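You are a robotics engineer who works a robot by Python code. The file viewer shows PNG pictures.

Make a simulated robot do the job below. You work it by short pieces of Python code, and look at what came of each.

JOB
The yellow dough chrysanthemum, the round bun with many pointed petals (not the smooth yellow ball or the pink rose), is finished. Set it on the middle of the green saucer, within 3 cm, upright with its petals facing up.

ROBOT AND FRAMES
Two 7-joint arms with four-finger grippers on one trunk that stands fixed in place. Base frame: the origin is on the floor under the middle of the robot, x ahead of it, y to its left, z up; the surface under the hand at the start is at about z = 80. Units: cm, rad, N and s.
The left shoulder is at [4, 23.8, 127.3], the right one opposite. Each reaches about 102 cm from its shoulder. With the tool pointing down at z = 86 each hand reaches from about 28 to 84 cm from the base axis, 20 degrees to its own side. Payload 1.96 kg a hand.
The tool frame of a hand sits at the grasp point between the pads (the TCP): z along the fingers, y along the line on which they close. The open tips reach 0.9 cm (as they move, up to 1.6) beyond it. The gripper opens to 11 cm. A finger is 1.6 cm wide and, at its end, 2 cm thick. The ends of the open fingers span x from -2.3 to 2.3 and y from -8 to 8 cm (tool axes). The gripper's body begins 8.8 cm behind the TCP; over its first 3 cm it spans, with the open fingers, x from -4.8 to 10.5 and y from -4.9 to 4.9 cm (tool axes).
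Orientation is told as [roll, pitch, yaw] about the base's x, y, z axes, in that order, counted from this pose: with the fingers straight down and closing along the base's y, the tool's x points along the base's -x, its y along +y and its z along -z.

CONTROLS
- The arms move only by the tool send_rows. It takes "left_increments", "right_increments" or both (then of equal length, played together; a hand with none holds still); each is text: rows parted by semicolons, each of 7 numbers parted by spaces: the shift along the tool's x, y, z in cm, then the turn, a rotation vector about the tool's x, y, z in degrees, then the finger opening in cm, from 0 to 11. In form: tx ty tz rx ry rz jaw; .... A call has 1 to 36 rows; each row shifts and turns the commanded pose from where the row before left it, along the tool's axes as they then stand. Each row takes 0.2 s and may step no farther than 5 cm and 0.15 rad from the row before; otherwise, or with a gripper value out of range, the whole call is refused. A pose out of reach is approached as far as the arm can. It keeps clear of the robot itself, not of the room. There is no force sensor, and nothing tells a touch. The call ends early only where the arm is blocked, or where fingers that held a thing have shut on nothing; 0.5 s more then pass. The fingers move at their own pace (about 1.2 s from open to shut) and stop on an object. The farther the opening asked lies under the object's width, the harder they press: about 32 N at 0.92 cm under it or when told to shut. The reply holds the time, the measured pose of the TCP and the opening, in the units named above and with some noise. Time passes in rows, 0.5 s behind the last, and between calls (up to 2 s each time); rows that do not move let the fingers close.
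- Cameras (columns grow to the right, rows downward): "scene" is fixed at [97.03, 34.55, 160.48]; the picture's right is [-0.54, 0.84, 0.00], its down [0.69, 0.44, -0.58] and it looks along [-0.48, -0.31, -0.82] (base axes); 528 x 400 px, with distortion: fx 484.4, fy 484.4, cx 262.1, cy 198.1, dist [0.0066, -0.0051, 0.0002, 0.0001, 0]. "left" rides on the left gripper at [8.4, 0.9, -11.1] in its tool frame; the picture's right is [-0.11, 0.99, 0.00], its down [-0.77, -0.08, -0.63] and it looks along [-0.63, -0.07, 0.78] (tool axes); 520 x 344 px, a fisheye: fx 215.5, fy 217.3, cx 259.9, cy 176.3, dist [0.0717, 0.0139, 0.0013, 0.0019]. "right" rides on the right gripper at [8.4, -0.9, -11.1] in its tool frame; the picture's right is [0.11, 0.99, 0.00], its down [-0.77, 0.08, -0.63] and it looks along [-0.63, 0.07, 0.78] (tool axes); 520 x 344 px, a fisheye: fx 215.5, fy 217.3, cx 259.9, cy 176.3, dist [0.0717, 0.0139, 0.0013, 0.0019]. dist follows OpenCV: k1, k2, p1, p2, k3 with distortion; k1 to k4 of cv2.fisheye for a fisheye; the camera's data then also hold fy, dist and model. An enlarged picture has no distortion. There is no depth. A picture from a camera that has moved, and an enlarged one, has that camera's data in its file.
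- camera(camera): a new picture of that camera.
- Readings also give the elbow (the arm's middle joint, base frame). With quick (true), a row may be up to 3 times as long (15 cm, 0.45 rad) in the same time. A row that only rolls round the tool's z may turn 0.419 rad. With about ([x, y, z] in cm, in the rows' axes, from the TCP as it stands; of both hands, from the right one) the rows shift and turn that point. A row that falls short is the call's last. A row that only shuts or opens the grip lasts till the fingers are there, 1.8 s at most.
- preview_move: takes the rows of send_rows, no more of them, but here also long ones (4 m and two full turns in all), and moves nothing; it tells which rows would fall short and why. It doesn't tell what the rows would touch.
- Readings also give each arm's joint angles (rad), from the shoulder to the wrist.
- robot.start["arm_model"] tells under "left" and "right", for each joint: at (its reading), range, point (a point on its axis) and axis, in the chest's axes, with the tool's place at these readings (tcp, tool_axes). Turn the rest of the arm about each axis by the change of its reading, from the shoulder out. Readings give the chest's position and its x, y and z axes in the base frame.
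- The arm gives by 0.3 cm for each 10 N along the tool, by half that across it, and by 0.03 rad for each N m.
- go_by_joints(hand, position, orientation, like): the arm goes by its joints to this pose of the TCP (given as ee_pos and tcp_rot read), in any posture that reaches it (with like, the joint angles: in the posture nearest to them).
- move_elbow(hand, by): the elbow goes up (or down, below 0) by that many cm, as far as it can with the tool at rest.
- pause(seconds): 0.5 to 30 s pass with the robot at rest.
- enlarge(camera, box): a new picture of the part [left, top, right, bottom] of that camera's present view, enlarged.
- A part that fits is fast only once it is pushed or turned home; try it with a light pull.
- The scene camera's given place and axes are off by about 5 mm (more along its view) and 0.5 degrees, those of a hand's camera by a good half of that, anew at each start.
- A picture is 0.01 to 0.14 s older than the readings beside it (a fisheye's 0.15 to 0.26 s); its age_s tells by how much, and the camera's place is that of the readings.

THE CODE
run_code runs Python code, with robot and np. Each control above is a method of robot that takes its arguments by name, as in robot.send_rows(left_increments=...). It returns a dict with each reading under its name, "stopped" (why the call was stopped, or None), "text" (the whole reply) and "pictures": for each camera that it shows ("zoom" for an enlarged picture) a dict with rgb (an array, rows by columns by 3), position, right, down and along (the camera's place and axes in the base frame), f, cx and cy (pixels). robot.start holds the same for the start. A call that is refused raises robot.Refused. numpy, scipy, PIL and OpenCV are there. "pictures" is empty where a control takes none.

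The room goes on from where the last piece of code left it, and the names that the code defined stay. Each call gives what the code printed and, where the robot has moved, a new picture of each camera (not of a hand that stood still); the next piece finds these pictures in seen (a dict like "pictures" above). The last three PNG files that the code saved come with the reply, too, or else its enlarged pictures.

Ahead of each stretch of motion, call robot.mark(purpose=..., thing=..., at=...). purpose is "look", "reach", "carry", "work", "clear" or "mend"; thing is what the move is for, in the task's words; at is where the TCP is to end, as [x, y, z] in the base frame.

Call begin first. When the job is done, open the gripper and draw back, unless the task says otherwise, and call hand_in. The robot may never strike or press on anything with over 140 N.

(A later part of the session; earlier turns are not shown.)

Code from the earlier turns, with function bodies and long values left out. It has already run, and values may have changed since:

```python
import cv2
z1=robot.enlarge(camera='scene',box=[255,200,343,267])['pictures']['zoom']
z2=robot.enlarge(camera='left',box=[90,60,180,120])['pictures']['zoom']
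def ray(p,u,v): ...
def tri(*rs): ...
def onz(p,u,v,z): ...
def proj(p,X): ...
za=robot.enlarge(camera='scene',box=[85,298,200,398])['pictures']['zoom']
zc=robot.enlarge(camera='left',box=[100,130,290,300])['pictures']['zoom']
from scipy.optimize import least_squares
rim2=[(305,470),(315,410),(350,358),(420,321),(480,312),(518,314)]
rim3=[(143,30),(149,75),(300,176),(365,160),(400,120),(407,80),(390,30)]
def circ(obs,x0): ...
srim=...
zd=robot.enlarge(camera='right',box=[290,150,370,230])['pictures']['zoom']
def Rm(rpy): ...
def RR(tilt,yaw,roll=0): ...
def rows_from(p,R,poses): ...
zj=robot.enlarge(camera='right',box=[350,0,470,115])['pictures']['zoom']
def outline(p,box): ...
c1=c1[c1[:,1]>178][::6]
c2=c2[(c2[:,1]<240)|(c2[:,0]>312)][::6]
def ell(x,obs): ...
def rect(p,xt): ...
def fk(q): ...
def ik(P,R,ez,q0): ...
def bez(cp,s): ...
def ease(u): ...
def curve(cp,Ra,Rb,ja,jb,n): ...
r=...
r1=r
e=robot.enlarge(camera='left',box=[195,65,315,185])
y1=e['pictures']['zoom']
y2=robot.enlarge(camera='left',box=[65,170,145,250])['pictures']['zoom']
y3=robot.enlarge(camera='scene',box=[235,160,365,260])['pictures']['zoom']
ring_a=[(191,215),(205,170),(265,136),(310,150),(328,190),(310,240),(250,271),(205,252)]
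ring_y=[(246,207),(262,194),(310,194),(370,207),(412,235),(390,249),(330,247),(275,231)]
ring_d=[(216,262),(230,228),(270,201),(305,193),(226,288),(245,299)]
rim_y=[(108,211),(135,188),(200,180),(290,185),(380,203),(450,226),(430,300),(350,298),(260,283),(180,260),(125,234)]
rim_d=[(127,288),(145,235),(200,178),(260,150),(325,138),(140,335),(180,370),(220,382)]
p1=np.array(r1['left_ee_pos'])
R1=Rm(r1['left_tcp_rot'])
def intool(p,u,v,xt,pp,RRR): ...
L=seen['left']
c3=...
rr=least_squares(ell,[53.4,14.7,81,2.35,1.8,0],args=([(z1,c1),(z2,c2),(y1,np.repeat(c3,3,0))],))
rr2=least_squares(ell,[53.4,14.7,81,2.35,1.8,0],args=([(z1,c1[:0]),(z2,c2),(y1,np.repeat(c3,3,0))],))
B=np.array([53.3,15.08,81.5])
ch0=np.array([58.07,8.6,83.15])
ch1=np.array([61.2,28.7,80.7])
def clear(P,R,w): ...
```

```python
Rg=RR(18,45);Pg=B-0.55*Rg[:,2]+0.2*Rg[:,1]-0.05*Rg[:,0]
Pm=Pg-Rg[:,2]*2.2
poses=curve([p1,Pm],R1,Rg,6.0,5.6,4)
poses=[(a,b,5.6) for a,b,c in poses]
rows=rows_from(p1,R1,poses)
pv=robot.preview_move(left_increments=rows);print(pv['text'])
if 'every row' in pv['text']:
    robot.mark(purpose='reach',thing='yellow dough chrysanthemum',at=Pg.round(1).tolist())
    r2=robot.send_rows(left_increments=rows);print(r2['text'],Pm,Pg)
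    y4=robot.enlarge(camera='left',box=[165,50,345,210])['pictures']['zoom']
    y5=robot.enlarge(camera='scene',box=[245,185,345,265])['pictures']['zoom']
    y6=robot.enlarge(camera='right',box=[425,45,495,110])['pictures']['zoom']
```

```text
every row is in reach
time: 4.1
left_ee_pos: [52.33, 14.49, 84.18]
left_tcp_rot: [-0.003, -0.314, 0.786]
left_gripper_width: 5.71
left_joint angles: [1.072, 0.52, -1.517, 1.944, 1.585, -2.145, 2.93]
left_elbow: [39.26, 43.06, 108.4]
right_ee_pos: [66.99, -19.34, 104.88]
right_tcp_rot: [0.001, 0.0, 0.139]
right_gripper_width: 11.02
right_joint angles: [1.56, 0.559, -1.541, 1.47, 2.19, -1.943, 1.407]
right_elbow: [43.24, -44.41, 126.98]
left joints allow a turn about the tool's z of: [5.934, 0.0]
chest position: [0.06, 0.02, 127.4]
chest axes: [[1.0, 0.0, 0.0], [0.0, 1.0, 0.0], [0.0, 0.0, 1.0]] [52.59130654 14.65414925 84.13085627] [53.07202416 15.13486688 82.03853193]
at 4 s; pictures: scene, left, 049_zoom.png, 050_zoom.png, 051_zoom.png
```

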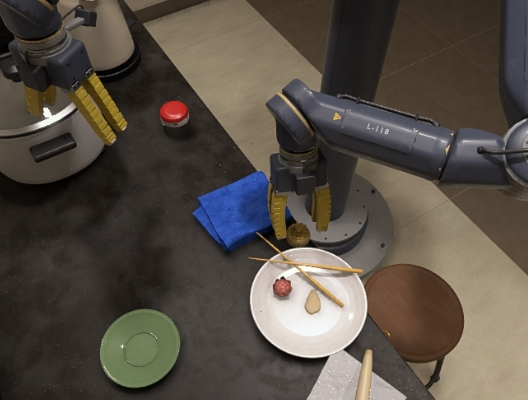

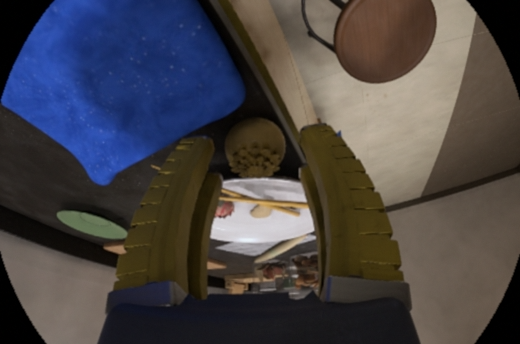

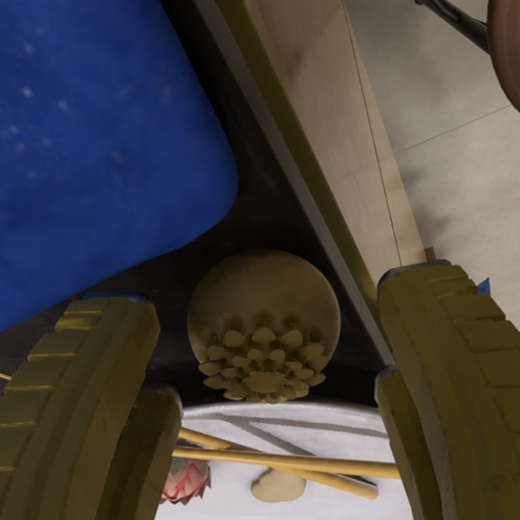

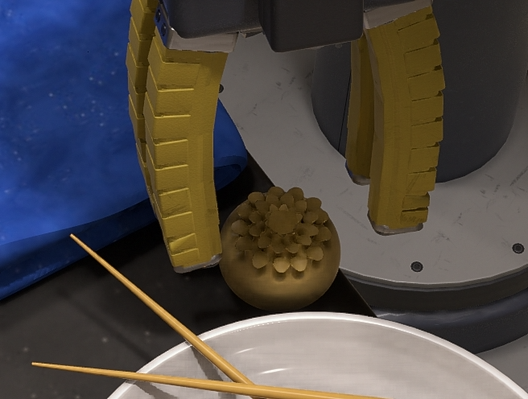

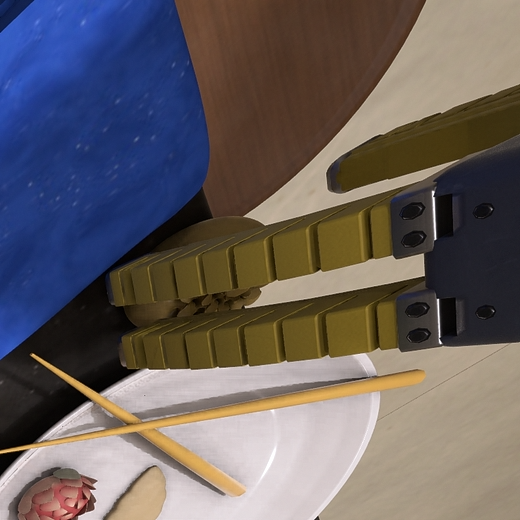

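```python
p2=np.array(r2['left_ee_pos']);R2=Rm(r2['left_tcp_rot'])
c4=np.array([(187,318),(192,294),(208,271),(235,255),(265,250),(298,257),(325,278),(338,303),(340,325),(334,348),(192,345)])
print(y4['position'],seen['left']['position'],p2+R2@np.array([8.4,.9,-11.1]))
ds=np.array([ray(y4,u,v)[1] for u,v in c4]);n=np.linalg.lstsq(ds,np.ones(len(ds)),rcond=None)[0];al=np.arccos(1/np.linalg.norm(n));n/=np.linalg.norm(n)
for rad in (2.25,2.3,2.35):
    c=y4['position']+n*rad/np.sin(al);print(rad,c.round(2),(R2.T@(c-p2)).round(2))
print(tri(ray(y4,264,382),ray(z2,247,305),ray(y1,272,348)))
print(R2.T@(B-p2))
print('inner',[intool(y4,u,v,x,p2,R2) for u,v,x in [(160,330,0.9),(378,295,1.5),(183,410,-2),(375,385,-1.5),(84,294,2.2),(148,299,2.2),(385,274,2.2),(448,262,2.2)]])
print('front finger outer corner',tri(ray(y5,175,270),ray(y6,122,362)), 'chop',tri(ray(y5,71,235),ray(y6,31,354)))
print(R2.T@(tri(ray(y5,175,270),ray(y6,122,362))[0]-p2))
for z in (80.5,81,81.5,82): print(z,[onz(y4,u,v,z)[:2].round(1) for u,v in [(238,185),(222,220),(170,252),(80,292),(0,331)]])
```

```text
[43.64  7.16 92.09] [43.64  7.16 92.09] [43.60159393  7.07175625 92.14018763]
2.25 [53.26 14.98 81.48] [-0.12 -0.3   2.88]
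2.3 [53.47 15.16 81.25] [-0.31 -0.33  3.19]
2.35 [53.69 15.33 81.01] [-0.5  -0.35  3.49]
(array([53.34, 15.02, 83.59]), [0.1, 0.08, 0.17])
[-0.22123836 -0.26069435  2.89041382]
inner [array([ 0.9 , -2.99,  1.48]), array([1.5 , 2.83, 1.18]), array([-2.  , -2.99,  1.53]), array([-1.5 ,  2.8 ,  1.33]), array([ 2.2 , -4.65,  1.44]), array([ 2.2 , -2.86,  0.82]), array([2.2 , 2.95, 0.92]), array([2.2 , 4.51, 1.22])]
front finger outer corner (array([57.51, 12.45, 83.7 ]), [0.18, 0.18]) chop (array([58.21,  8.28, 83.3 ]), [0.11, 0.11])
[-1.96057641 -5.10319925  1.15667523]
80.5 [array([50.4, 12. ]), array([51.5, 12.2]), array([53.3, 11.7]), array([56.2, 10.4]), array([59.5,  9.1])]
81 [array([50.1, 11.7]), array([51.2, 12. ]), array([52.8, 11.5]), array([55.7, 10.2]), array([58.8,  9. ])]
81.5 [array([49.8, 11.5]), array([50.8, 11.8]), array([52.4, 11.3]), array([55.2, 10.1]), array([58.1,  8.9])]
82 [array([49.5, 11.3]), array([50.5, 11.6]), array([52. , 11.1]), array([54.6, 10. ]), array([57.4,  8.8])]
at 4 s; pictures: none, as the robot has not moved
```

```python
robot.mark(purpose='reach',thing='yellow dough chrysanthemum',at=Pg.round(1).tolist())
r3=robot.send_rows(left_increments='-0.12 -0.03 0.9 0 0 0 5.6; -0.08 -0.02 0.9 0 0 0 5.6; 0 0 0.5 0 0 0 5.6; 0 -0.05 0 0 0 0 5.6; 0 -0.1 0 0 0 0 4.8; 0 -0.05 0 0 0 0 4.0; 0 0 0 0 0 0 4.0; 0 0 0 0 0 0 4.0')
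print(r3['text'])
y7=robot.enlarge(camera='left',box=[165,70,345,230])['pictures']['zoom']
y8=robot.enlarge(camera='scene',box=[245,195,345,275])['pictures']['zoom']
y9=robot.enlarge(camera='right',box=[425,45,495,110])['pictures']['zoom']
```

```text
time: 6.1
left_ee_pos: [53.25, 14.9, 82.05]
left_tcp_rot: [0.002, -0.315, 0.785]
left_gripper_width: 4.14
left_joint angles: [1.021, 0.517, -1.489, 1.888, 1.517, -2.11, 2.857]
left_elbow: [38.46, 42.64, 106.68]
right_ee_pos: [66.99, -19.33, 104.88]
right_tcp_rot: [0.001, 0.0, 0.139]
right_gripper_width: 11.02
right_joint angles: [1.56, 0.557, -1.541, 1.47, 2.19, -1.943, 1.407]
right_elbow: [43.24, -44.41, 126.98]
left joints allow a turn about the tool's z of: [5.76, -0.175]
chest position: [0.06, 0.03, 127.4]
chest axes: [[1.0, 0.0, 0.0], [0.0, 1.0, 0.0], [0.0, 0.0, 1.0]]
at 6 s; pictures: scene, left, 054_zoom.png, 055_zoom.png, 056_zoom.png
```

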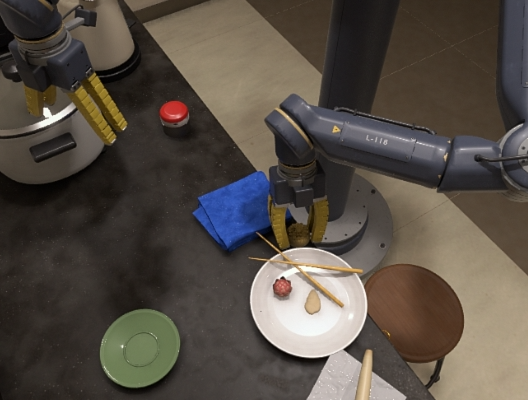

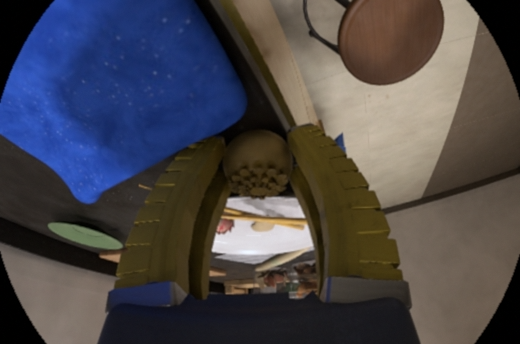

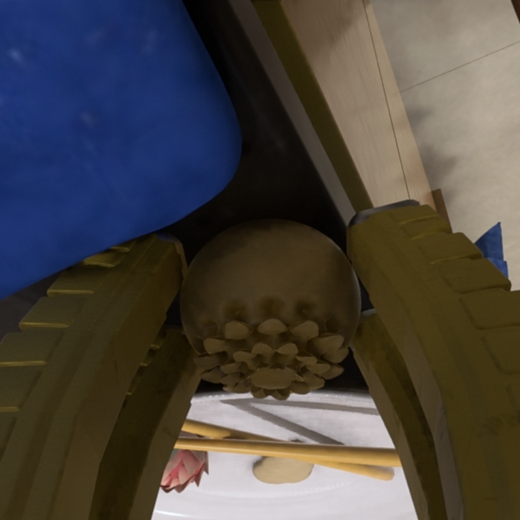

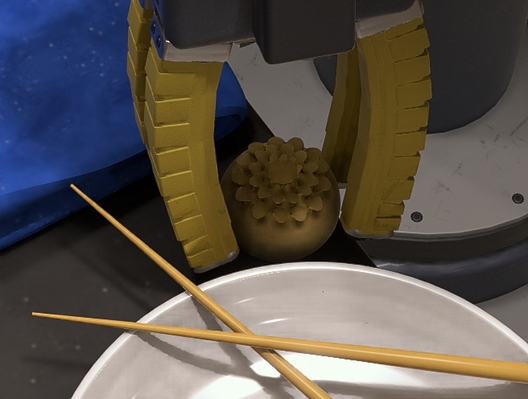

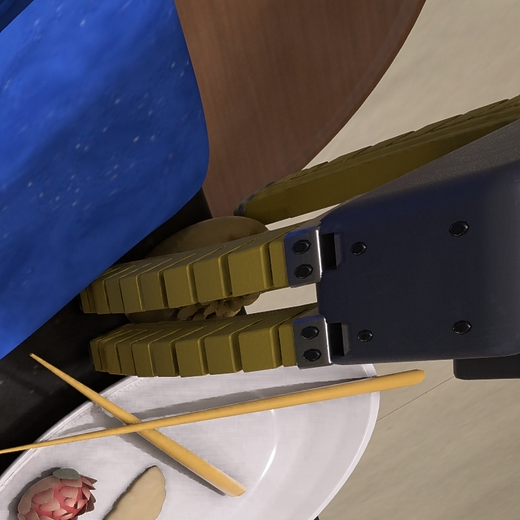

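```python
r4=robot.send_rows(left_increments='0 0 0 0 0 0 3.6')
print(r4['text'])
y7=robot.enlarge(camera='left',box=[165,70,345,230])['pictures']['zoom']
y8=robot.enlarge(camera='scene',box=[245,195,345,275])['pictures']['zoom']
```

```text
time: 6.9
left_ee_pos: [53.25, 14.9, 82.05]
left_tcp_rot: [0.002, -0.315, 0.785]
left_gripper_width: 3.78
left_joint angles: [1.021, 0.517, -1.489, 1.888, 1.517, -2.11, 2.857]
left_elbow: [38.46, 42.64, 106.68]
right_ee_pos: [66.99, -19.33, 104.88]
right_tcp_rot: [0.001, 0.0, 0.139]
right_gripper_width: 11.02
right_joint angles: [1.56, 0.557, -1.541, 1.47, 2.19, -1.943, 1.407]
right_elbow: [43.24, -44.41, 126.98]
left joints allow a turn about the tool's z of: [5.76, -0.175]
chest position: [0.06, 0.03, 127.4]
chest axes: [[1.0, 0.0, 0.0], [0.0, 1.0, 0.0], [0.0, 0.0, 1.0]]
at 7 s; pictures: scene, left, 059_zoom.png, 060_zoom.png
```

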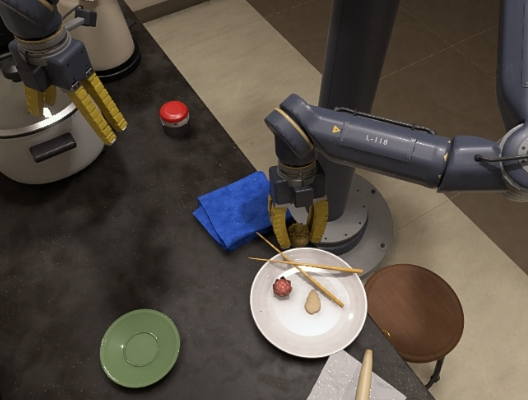

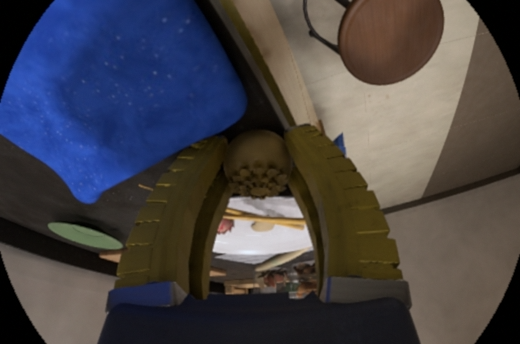

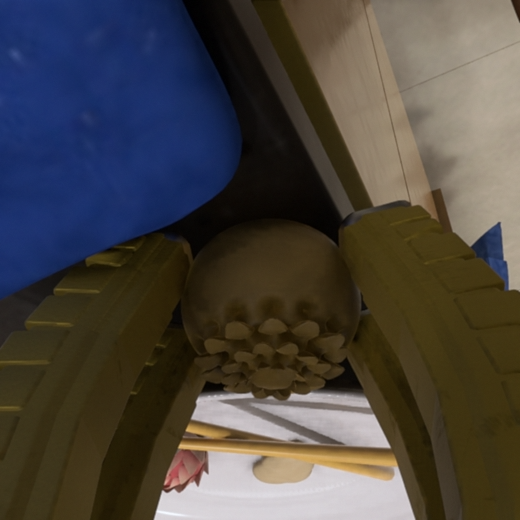

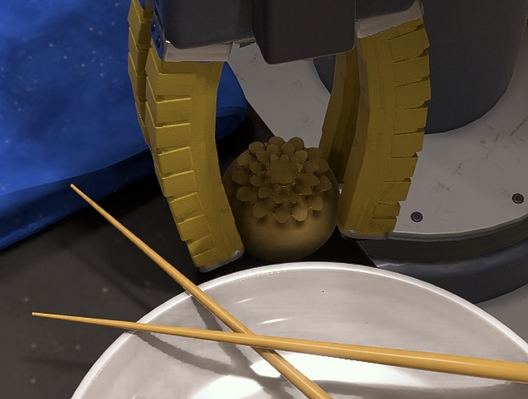

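```python
r4=robot.send_rows(left_increments='0 0 0 0 0 0 3.2')
print(r4['text'])
y7=robot.enlarge(camera='left',box=[165,70,345,230])['pictures']['zoom']
y8=robot.enlarge(camera='scene',box=[245,195,345,275])['pictures']['zoom']
```

```text
time: 7.7
left_ee_pos: [53.25, 14.9, 82.05]
left_tcp_rot: [0.002, -0.315, 0.785]
left_gripper_width: 3.31
left_joint angles: [1.021, 0.517, -1.489, 1.888, 1.517, -2.11, 2.857]
left_elbow: [38.46, 42.64, 106.68]
right_ee_pos: [66.99, -19.33, 104.88]
right_tcp_rot: [0.001, 0.0, 0.139]
right_gripper_width: 11.02
right_joint angles: [1.56, 0.557, -1.541, 1.47, 2.19, -1.943, 1.407]
right_elbow: [43.24, -44.41, 126.98]
left joints allow a turn about the tool's z of: [5.76, -0.175]
chest position: [0.06, 0.03, 127.4]
chest axes: [[1.0, 0.0, 0.0], [0.0, 1.0, 0.0], [0.0, 0.0, 1.0]]
at 8 s; pictures: scene, left, 063_zoom.png, 064_zoom.png
```

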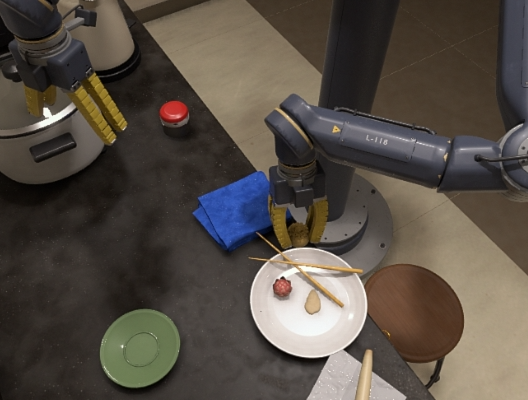

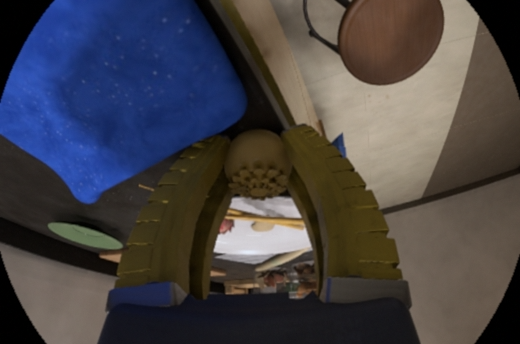

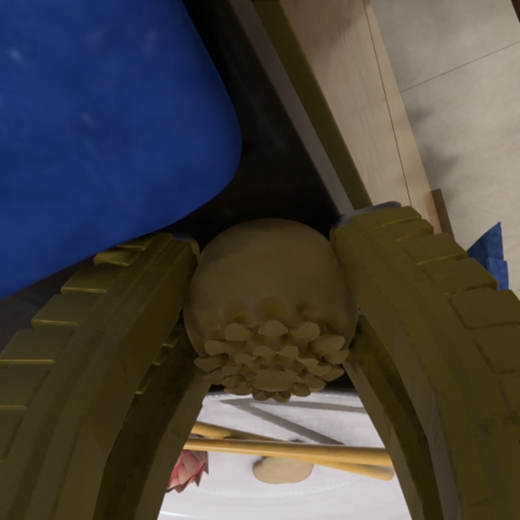

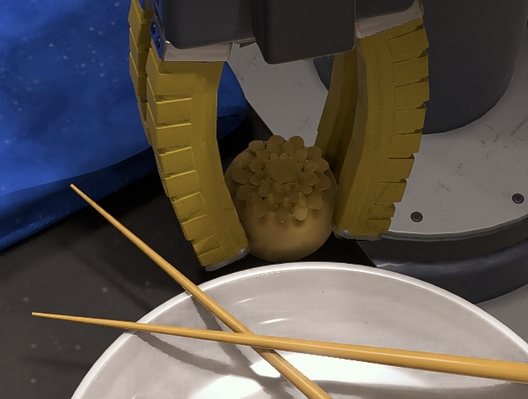

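```python
p4=np.array(r4['left_ee_pos']);R4=Rm(r4['left_tcp_rot'])
bt=R4.T@(B-p4);print(bt)
Rp=RR(22,-13.6);Pp=np.array([85.85,4.2,82.2])-Rp@bt;print(Pp)
poses=[(p4+[0,0,h],R4,3.2) for h in (0.4,1.2,2.3,3.4,4.0)]
robot.mark(purpose='carry',thing='yellow dough chrysanthemum',at=Pp.round(1).tolist())
r5=robot.send_rows(left_increments=rows_from(p4,R4,poses));print(r5['text'])
y10=robot.enlarge(camera='left',box=[165,70,345,230])['pictures']['zoom']
y11=robot.enlarge(camera='scene',box=[245,185,345,265])['pictures']['zoom']
y12=robot.enlarge(camera='right',box=[425,45,495,110])['pictures']['zoom']
```

```text
[0.01580152 0.09084182 0.57349636]
[85.63406764  4.15877713 82.73765592]
time: 9.1
left_ee_pos: [53.19, 14.93, 85.89]
left_tcp_rot: [0.0, -0.315, 0.785]
left_gripper_width: 3.27
left_joint angles: [1.101, 0.531, -1.501, 1.946, 1.63, -2.164, 2.923]
left_elbow: [39.71, 43.17, 109.4]
right_ee_pos: [66.99, -19.33, 104.88]
right_tcp_rot: [0.001, 0.0, 0.139]
right_gripper_width: 11.02
right_joint angles: [1.56, 0.557, -1.541, 1.47, 2.19, -1.943, 1.407]
right_elbow: [43.24, -44.41, 126.98]
left joints allow a turn about the tool's z of: [5.934, 0.0]
chest position: [0.06, 0.03, 127.4]
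chest axes: [[1.0, 0.0, 0.0], [0.0, 1.0, 0.0], [0.0, 0.0, 1.0]]
at 9 s; pictures: scene, left, 067_zoom.png, 068_zoom.png, 069_zoom.png
```

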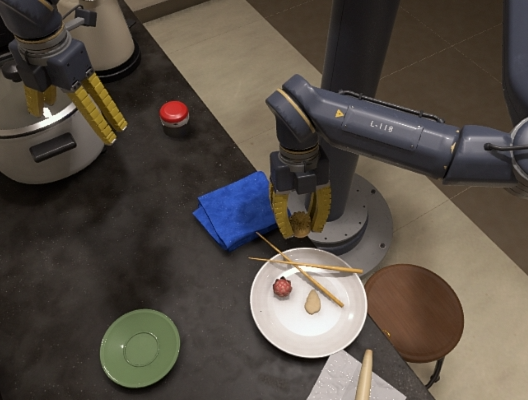

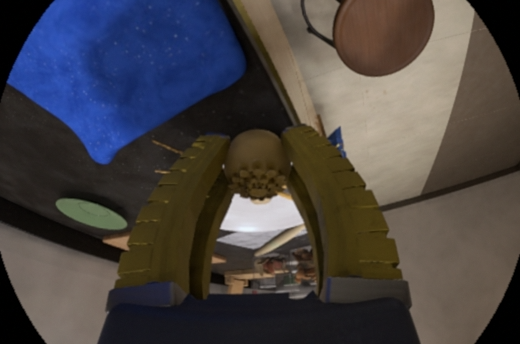

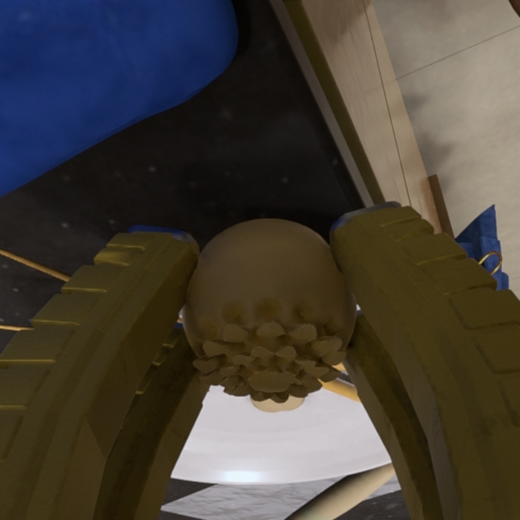

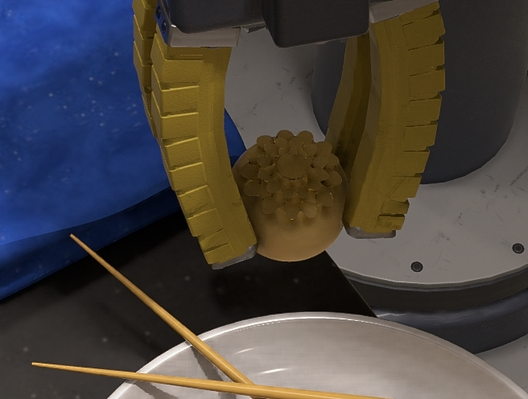

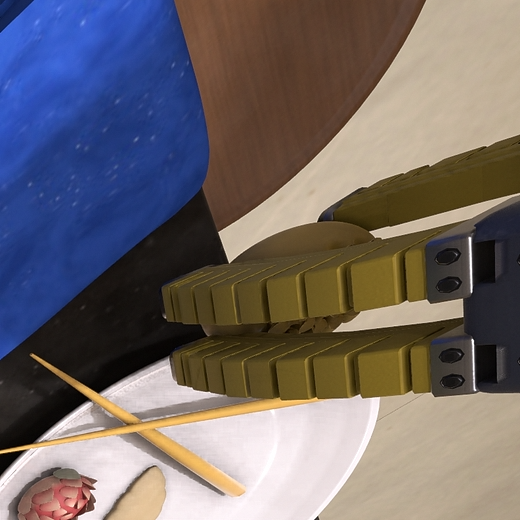

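```python
p5=np.array(r5['left_ee_pos']);R5=Rm(r5['left_tcp_rot'])
for t in (22,23,24):
    Rp=RR(t,-13.6);Pp=np.array([85.8,4.2,82.15])-Rp@bt
    Pa=Pp+[-0.2,0.05,2.4]
    poses=curve([p5,p5+[2,-0.5,6],Pa+[-7,2,6],Pa],R5,Rp,3.2,3.2,16)
    pv=robot.preview_move(left_increments=rows_from(p5,R5,poses+[(Pp,Rp,3.2),(Pp+[0.2,0,-0.2],Rp,3.2)]));print(t,pv['text'])
    if 'every row' in pv['text']: break
print(np.array([a for a,b,c in poses]).round(1))
if 'every row' in pv['text']:
    robot.mark(purpose='carry',thing='yellow dough chrysanthemum',at=Pp.round(1).tolist())
    r6=robot.send_rows(left_increments=rows_from(p5,R5,poses));print(r6['text'],Pa)
    w1=robot.enlarge(camera='left',box=[150,60,360,240])['pictures']['zoom']
    w2=robot.enlarge(camera='scene',box=[85,298,200,398])['pictures']['zoom']
    w3=robot.enlarge(camera='right',box=[290,150,370,230])['pictures']['zoom']
```

```text
22 left hand would fall short: row 18 (row 18: the arm is stretched; short by 0.4 cm and 0.0 rad; no clear posture reaches the last pose from here; it does with the tool turned by [-0.122, -0.506, 0.0] rad about the base axes)
23 every row is in reach
[[53.4 14.9 86.3]
 [53.8 14.7 87. ]
 [54.7 14.5 87.7]
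 [56.1 14.  88.5]
 [58.1 13.3 89.2]
 [60.8 12.4 89.7]
 [63.9 11.3 90. ]
 [67.4 10.1 90. ]
 [71.   8.9 89.8]
 [74.5  7.7 89.3]
 [77.6  6.7 88.6]
 [80.3  5.8 87.8]
 [82.3  5.1 87. ]
 [83.9  4.7 86.2]
 [84.8  4.4 85.5]
 [85.4  4.2 85.1]]
time: 12.8
left_ee_pos: [85.48, 4.22, 85.26]
left_tcp_rot: [-0.006, -0.402, -0.231]
left_gripper_width: 3.27
left_joint angles: [1.204, -0.024, -1.176, 0.497, 1.279, -1.227, 0.63]
left_elbow: [45.72, 19.34, 112.66]
right_ee_pos: [66.99, -19.32, 104.89]
right_tcp_rot: [0.001, 0.0, 0.139]
right_gripper_width: 11.02
right_joint angles: [1.56, 0.557, -1.541, 1.47, 2.19, -1.943, 1.407]
right_elbow: [43.24, -44.41, 126.98]
left joints allow a turn about the tool's z of: [3.665, -2.443]
chest position: [0.06, 0.04, 127.4]
chest axes: [[1.0, 0.0001, 0.0], [-0.0001, 1.0, -0.0001], [0.0, 0.0001, 1.0]] [85.37497698  4.21097639 85.08408033]
at 13 s; pictures: scene, left, 074_zoom.png, 075_zoom.png, 076_zoom.png
```

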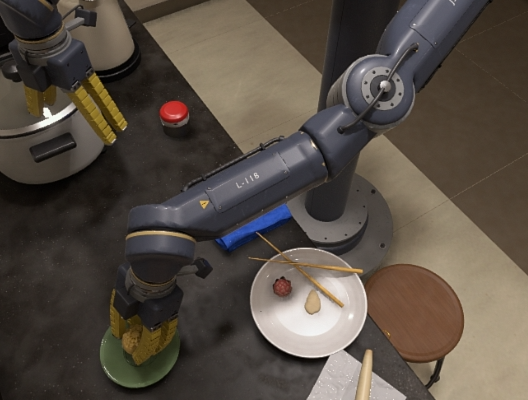

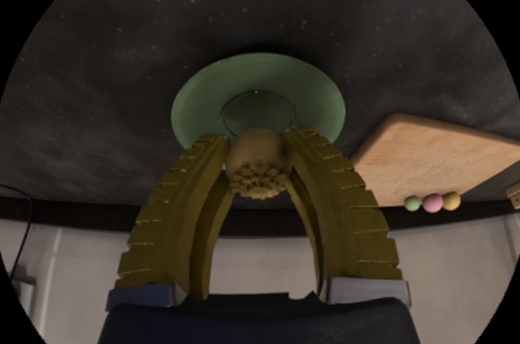

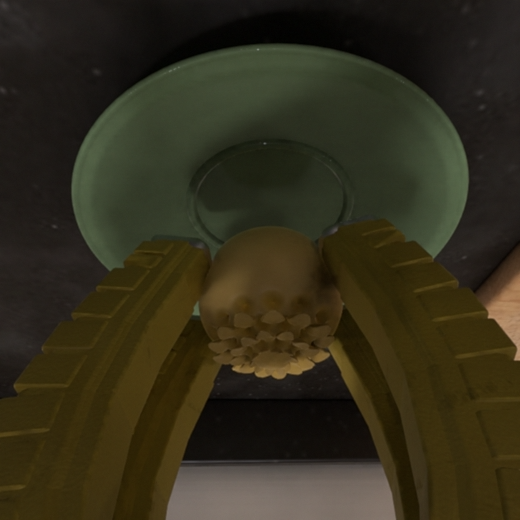

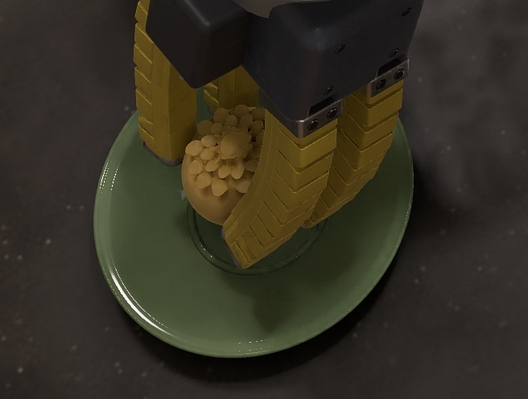

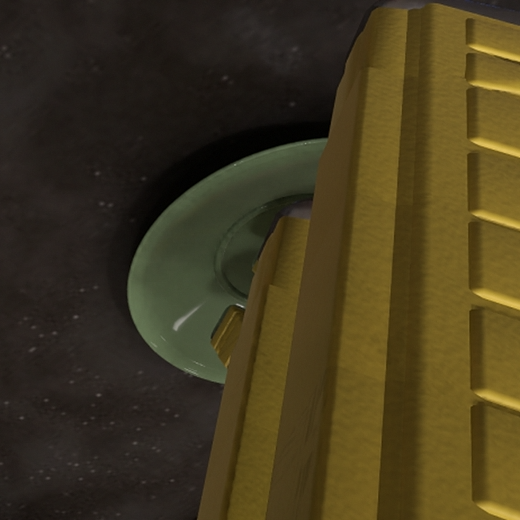

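```python
p6=np.array(r6['left_ee_pos']);R6=Rm(r6['left_tcp_rot'])
ring_w=[(191,205),(197,180),(220,155),(264,142),(305,147),(337,168),(349,198),(343,222),(199,230)]
rim_w=[(71,190),(82,145),(115,103),(175,65),(270,44),(350,54),(415,86),(455,130),(469,180),(458,228),(437,256),(85,240),(108,268)]
print('ring',circ([(w1,ring_w),(y2,ring_y),(zd,ring_d),(za,ring_a)],[86,4,80.5,2.8]))
print('rim',circ([(w1,rim_w),(y2,rim_y),(zd,rim_d),(za,srim)],[86,4,82,6.5]))
print('rim',circ([(w1,rim_w),(za,srim)],[86,4,82,6.5]))
def cfix(p,pts,z):
    P=np.array([onz(p,u,v,z) for u,v in pts])
    r=least_squares(lambda x:np.linalg.norm(P[:,:2]-x[:2],axis=1)-x[2],[86,4,4]);return r.x.round(2),round(np.std(r.fun),3)
for z in (80.4,80.7,81): print(z,cfix(w1,ring_w,z),cfix(za,ring_a,z))
for z in (81.5,81.8,82.1): print(z,cfix(w1,rim_w,z),cfix(za,srim,z))
print('bun top',tri(ray(w1,271,358),ray(w2,235,146)),'centre',p6+R6@bt)
print([intool(w1,u,v,2.2,p6,R6) for u,v in [(150,239),(203,243),(326,230),(378,218)]])
print([intool(y11,u,v,-2.2,p5,R5) for u,v in [(214,268),(252,259),(348,234),(394,237)]])
```

```text
ring (array([86.05,  4.09, 80.7 ,  2.91]), array([-0.23, -0.13,  0.04,  0.12,  0.14,  0.08, -0.01, -0.04, -0.23,
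       -0.33, -0.05,  0.05,  0.11,  0.23,  0.37,  0.24, -0.22,  0.07,
        0.17,  0.19,  0.18,  0.01, -0.1 ,  0.2 ,  0.27,  0.09, -0.13,
       -0.38, -0.5 , -0.23,  0.04]))
rim (array([86.09,  4.1 , 81.8 ,  6.49]), array([-0.14, -0.09, -0.06,  0.02,  0.1 ,  0.12,  0.09,  0.07,  0.05,
        0.04, -0.06, -0.23, -0.32, -0.26, -0.2 , -0.11,  0.06,  0.1 ,
        0.24,  0.55,  0.35, -0.1 , -0.3 , -0.25,  0.1 ,  0.14,  0.25,
        0.19,  0.08,  0.04, -0.01, -0.14,  0.24,  0.37,  0.34,  0.17,
       -0.14, -0.21, -0.3 , -0.29, -0.23, -0.25, -0.06,  0.03]))
rim (array([86.11,  4.02, 81.79,  6.47]), array([-0.17, -0.1 , -0.05,  0.05,  0.15,  0.18,  0.17,  0.16,  0.15,
        0.13,  0.03, -0.26, -0.36,  0.19,  0.32,  0.31,  0.16, -0.11,
       -0.15, -0.22, -0.2 , -0.15, -0.21, -0.05,  0.01]))
80.4 (array([86.19,  4.16,  2.87]), np.float64(0.036)) (array([86.05,  3.61,  2.82]), np.float64(0.017))
80.7 (array([85.88,  4.26,  2.8 ]), np.float64(0.035)) (array([86.09,  3.72,  2.81]), np.float64(0.017))
81 (array([85.57,  4.35,  2.72]), np.float64(0.034)) (array([86.13,  3.84,  2.8 ]), np.float64(0.017))
81.5 (array([86.29,  4.17,  6.55]), np.float64(0.021)) (array([86.07,  3.65,  6.49]), np.float64(0.063))
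81.8 (array([85.95,  4.27,  6.37]), np.float64(0.02)) (array([86.11,  3.76,  6.46]), np.float64(0.062))
82.1 (array([85.61,  4.38,  6.18]), np.float64(0.02)) (array([86.15,  3.88,  6.44]), np.float64(0.062))
bun top (array([85.78,  3.94, 86.57]), [0.18, 0.18]) centre [85.70448409  4.25698577 84.72554799]
[array([ 2.2 , -3.33,  1.33]), array([ 2.2 , -1.66,  0.76]), array([2.2 , 1.83, 0.82]), array([2.2 , 3.35, 1.24])]
[array([-2.2 , -3.83,  1.37]), array([-2.2 , -2.42,  1.28]), array([-2.2 ,  1.16,  0.93]), array([-2.2 ,  2.88,  1.49])]
at 13 s; pictures: none, as the robot has not moved
```

```python
Pp=np.array([85.75,4.22,82.9])
poses=[(p6+(Pp-p6)*s,R6,3.2) for s in (0.25,0.55,0.8,0.94,1)]
rows=rows_from(p6,R6,poses)
pv=robot.preview_move(left_increments=rows);print(pv['text'])
if 'every row' in pv['text']:
    robot.mark(purpose='carry',thing='yellow dough chrysanthemum',at=Pp.round(1).tolist())
    r7=robot.send_rows(left_increments=rows);print(r7['text'])
    w4=robot.enlarge(camera='left',box=[150,60,360,240])['pictures']['zoom']
    w5=robot.enlarge(camera='scene',box=[85,298,200,398])['pictures']['zoom']
    w6=robot.enlarge(camera='right',box=[290,150,370,230])['pictures']['zoom']
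```

```text
every row is in reach
time: 14.2
left_ee_pos: [85.8, 4.23, 82.98]
left_tcp_rot: [-0.006, -0.402, -0.231]
left_gripper_width: 3.27
left_joint angles: [1.206, -0.098, -1.159, 0.312, 1.274, -1.124, 0.496]
left_elbow: [45.32, 16.72, 113.05]
right_ee_pos: [67.0, -19.33, 104.88]
right_tcp_rot: [0.001, 0.0, 0.139]
right_gripper_width: 11.02
right_joint angles: [1.56, 0.557, -1.541, 1.47, 2.19, -1.943, 1.407]
right_elbow: [43.24, -44.41, 126.98]
left joints allow a turn about the tool's z of: [3.491, -2.618]
chest position: [0.07, 0.03, 127.4]
chest axes: [[1.0, 0.0, -0.0001], [0.0, 1.0, 0.0], [0.0001, 0.0, 1.0]]
at 14 s; pictures: scene, left, 080_zoom.png, 081_zoom.png, 082_zoom.png
```

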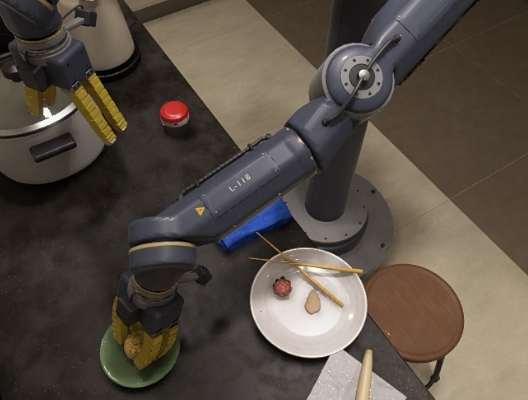

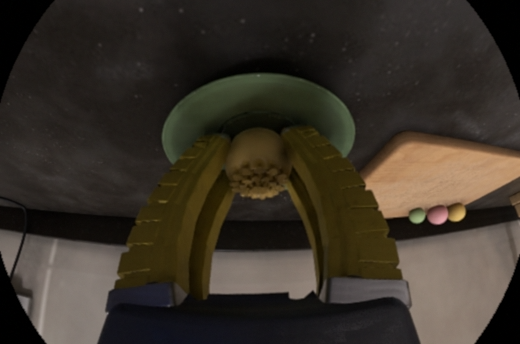

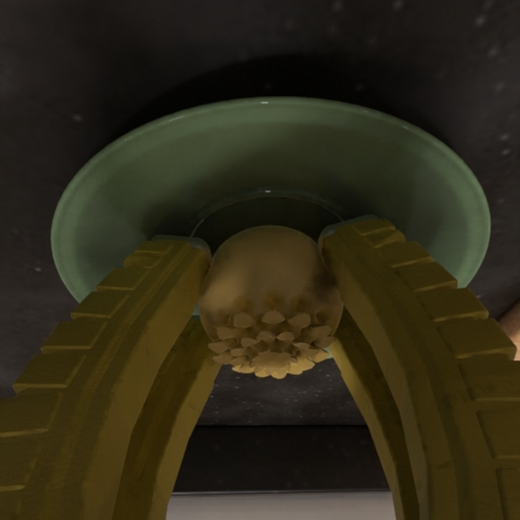

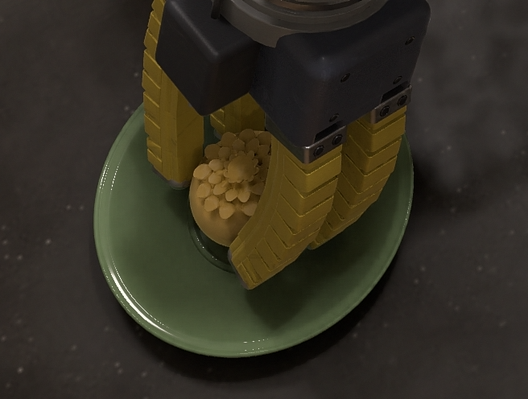

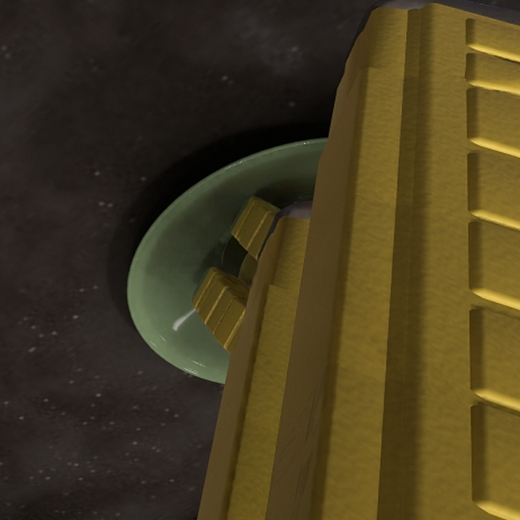

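```python
p7=np.array(r7['left_ee_pos']);R7=Rm(r7['left_tcp_rot'])
Pend=p7-R7[:,2]*13+[-3,1,0]
robot.mark(purpose='clear',thing='yellow dough chrysanthemum',at=Pend.round(1).tolist())
poses=[(p7+[0,0,h],R7,j) for h,j in ((0,3.6),(0,4.0),(0.05,4.4),(0.15,4.9),(0.35,5.6))]
r8=robot.send_rows(left_increments=rows_from(p7,R7,poses));print(r8['text'])
w7=robot.enlarge(camera='left',box=[150,60,360,240])['pictures']['zoom']
w8=robot.enlarge(camera='scene',box=[85,298,200,398])['pictures']['zoom']
```

```text
time: 15.6
left_ee_pos: [85.74, 4.3, 83.34]
left_tcp_rot: [-0.006, -0.402, -0.229]
left_gripper_width: 5.7
left_joint angles: [1.204, -0.086, -1.161, 0.346, 1.271, -1.143, 0.52]
left_elbow: [45.22, 17.03, 112.86]
right_ee_pos: [66.98, -19.33, 104.88]
right_tcp_rot: [0.001, 0.0, 0.139]
right_gripper_width: 11.02
right_joint angles: [1.56, 0.557, -1.541, 1.47, 2.19, -1.943, 1.407]
right_elbow: [43.24, -44.41, 126.98]
left joints allow a turn about the tool's z of: [3.491, -2.443]
chest position: [0.06, 0.02, 127.4]
chest axes: [[1.0, 0.0, 0.0], [0.0, 1.0, 0.0], [0.0, 0.0, 1.0]]
at 16 s; pictures: scene, left, 085_zoom.png, 086_zoom.png
```

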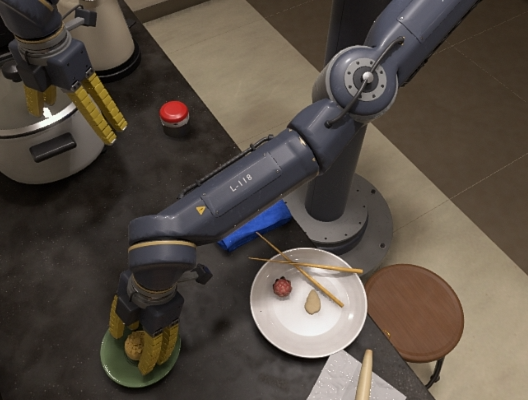

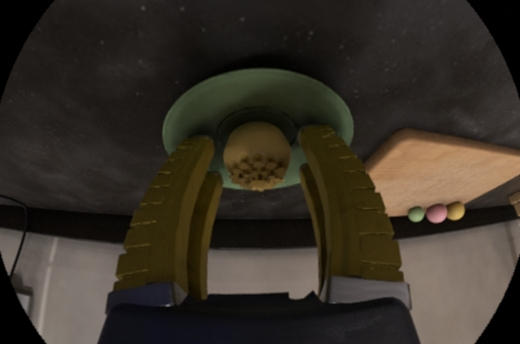

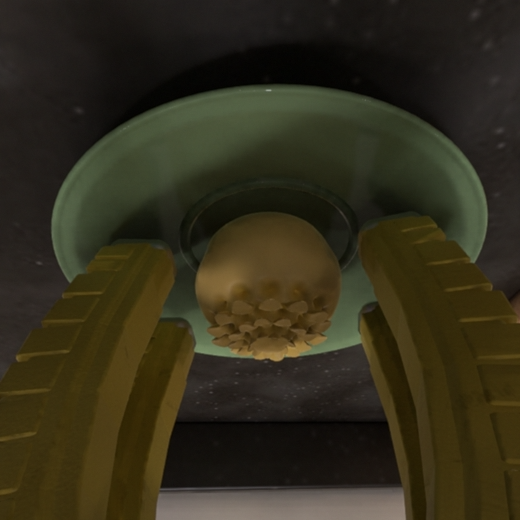

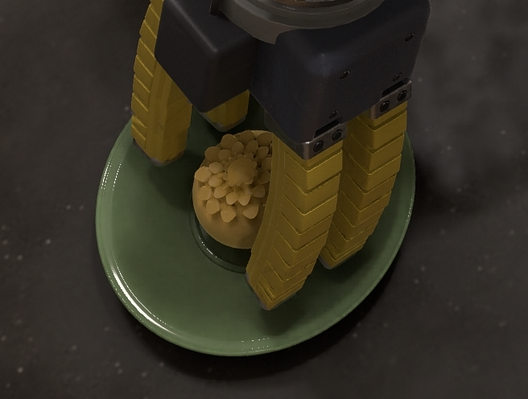

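```python
p8=np.array(r8['left_ee_pos']);R8=Rm(r8['left_tcp_rot'])
Pend=np.array([74.5,9,97.])
ps=curve([p8,p8+[-2,0.5,8],Pend],R8,R8,5.6,11,8)
poses=[(a,b,j) for (a,b,c),j in zip(ps,(5.6,5.6,6.5,8,9.5,11,11,11))]
rows=rows_from(p8,R8,poses)
pv=robot.preview_move(left_increments=rows);print(pv['text'])
if 'every row' in pv['text']:
    robot.mark(purpose='clear',thing='yellow dough chrysanthemum',at=Pend.tolist())
    r9=robot.send_rows(left_increments=rows);print(r9['text'])
    u,v=proj(r9['pictures']['left'],[86,4.2,82])[0]
    w9=robot.enlarge(camera='left',box=[int(u-55),int(v-55),int(u+55),int(v+55)])['pictures']['zoom']
    w10=robot.enlarge(camera='scene',box=[85,298,200,398])['pictures']['zoom']
    w11=robot.enlarge(camera='scene',box=[225,200,385,370])['pictures']['zoom']
```

```text
every row is in reach
time: 17.5
left_ee_pos: [74.58, 9.01, 97.01]
left_tcp_rot: [-0.002, -0.406, -0.234]
left_gripper_width: 10.99
left_joint angles: [1.204, 0.379, -1.199, 1.438, 1.459, -1.724, 1.255]
left_elbow: [43.97, 37.24, 113.42]
right_ee_pos: [66.98, -19.33, 104.88]
right_tcp_rot: [0.001, 0.0, 0.139]
right_gripper_width: 11.02
right_joint angles: [1.56, 0.559, -1.541, 1.47, 2.19, -1.943, 1.407]
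right_elbow: [43.24, -44.41, 126.98]
left joints allow a turn about the tool's z of: [4.189, -1.745]
chest position: [0.05, 0.04, 127.4]
chest axes: [[1.0, 0.0, 0.0], [0.0, 1.0, 0.0], [0.0, 0.0, 1.0]]
Traceback (most recent call last):
  File "code23", line 11, in <module>
    u,v=proj(r9['pictures']['left'],[86,4.2,82])[0]
             ~~~~~~~~~~~~~~^^^^^^^^
KeyError: 'left'
at 18 s; pictures: scene, left
```

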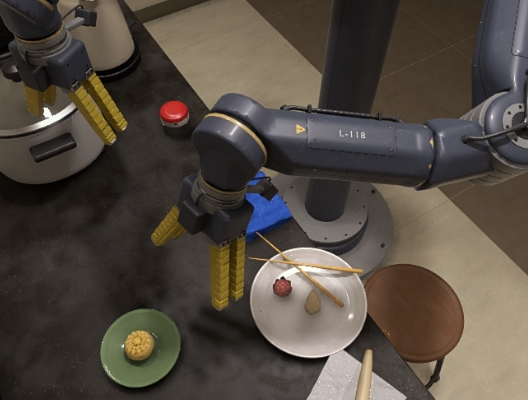

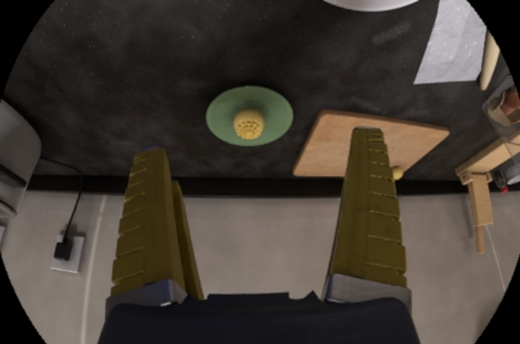

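```python
w9=robot.enlarge(camera='left',box=[200,67,300,167])['pictures']['zoom']
w10=robot.enlarge(camera='scene',box=[85,298,200,398])['pictures']['zoom']
w11=robot.enlarge(camera='scene',box=[225,200,385,370])['pictures']['zoom']
ca=outline(w9,[150,170,370,400]);cb=outline(w10,[170,110,340,280])
ea=cv2.fitEllipse(ca)[0];eb=cv2.fitEllipse(cb)[0]
print(ea,eb,tri(ray(w9,*ea),ray(w10,*eb)))
```

```text
(260.81878662109375, 308.3120422363281) (250.56048583984375, 188.00936889648438) (array([86.05,  3.8 , 81.98]), [0.24, 0.24])
at 18 s; pictures: 091_zoom.png, 092_zoom.png, 093_zoom.png
```

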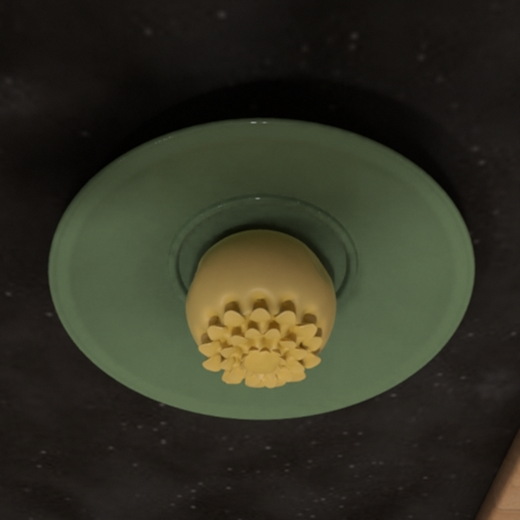

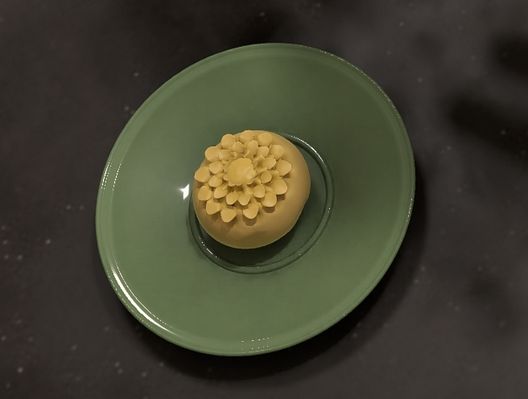

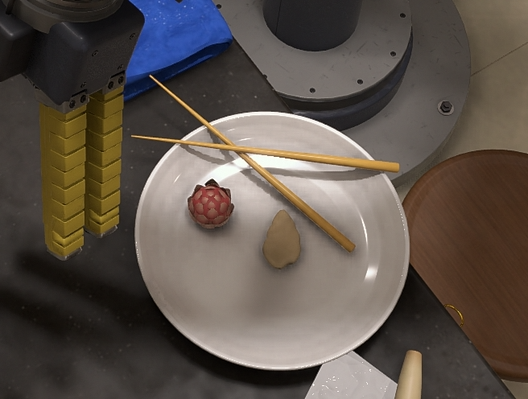

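Request:
hand_in()

```text
Handed in.
```

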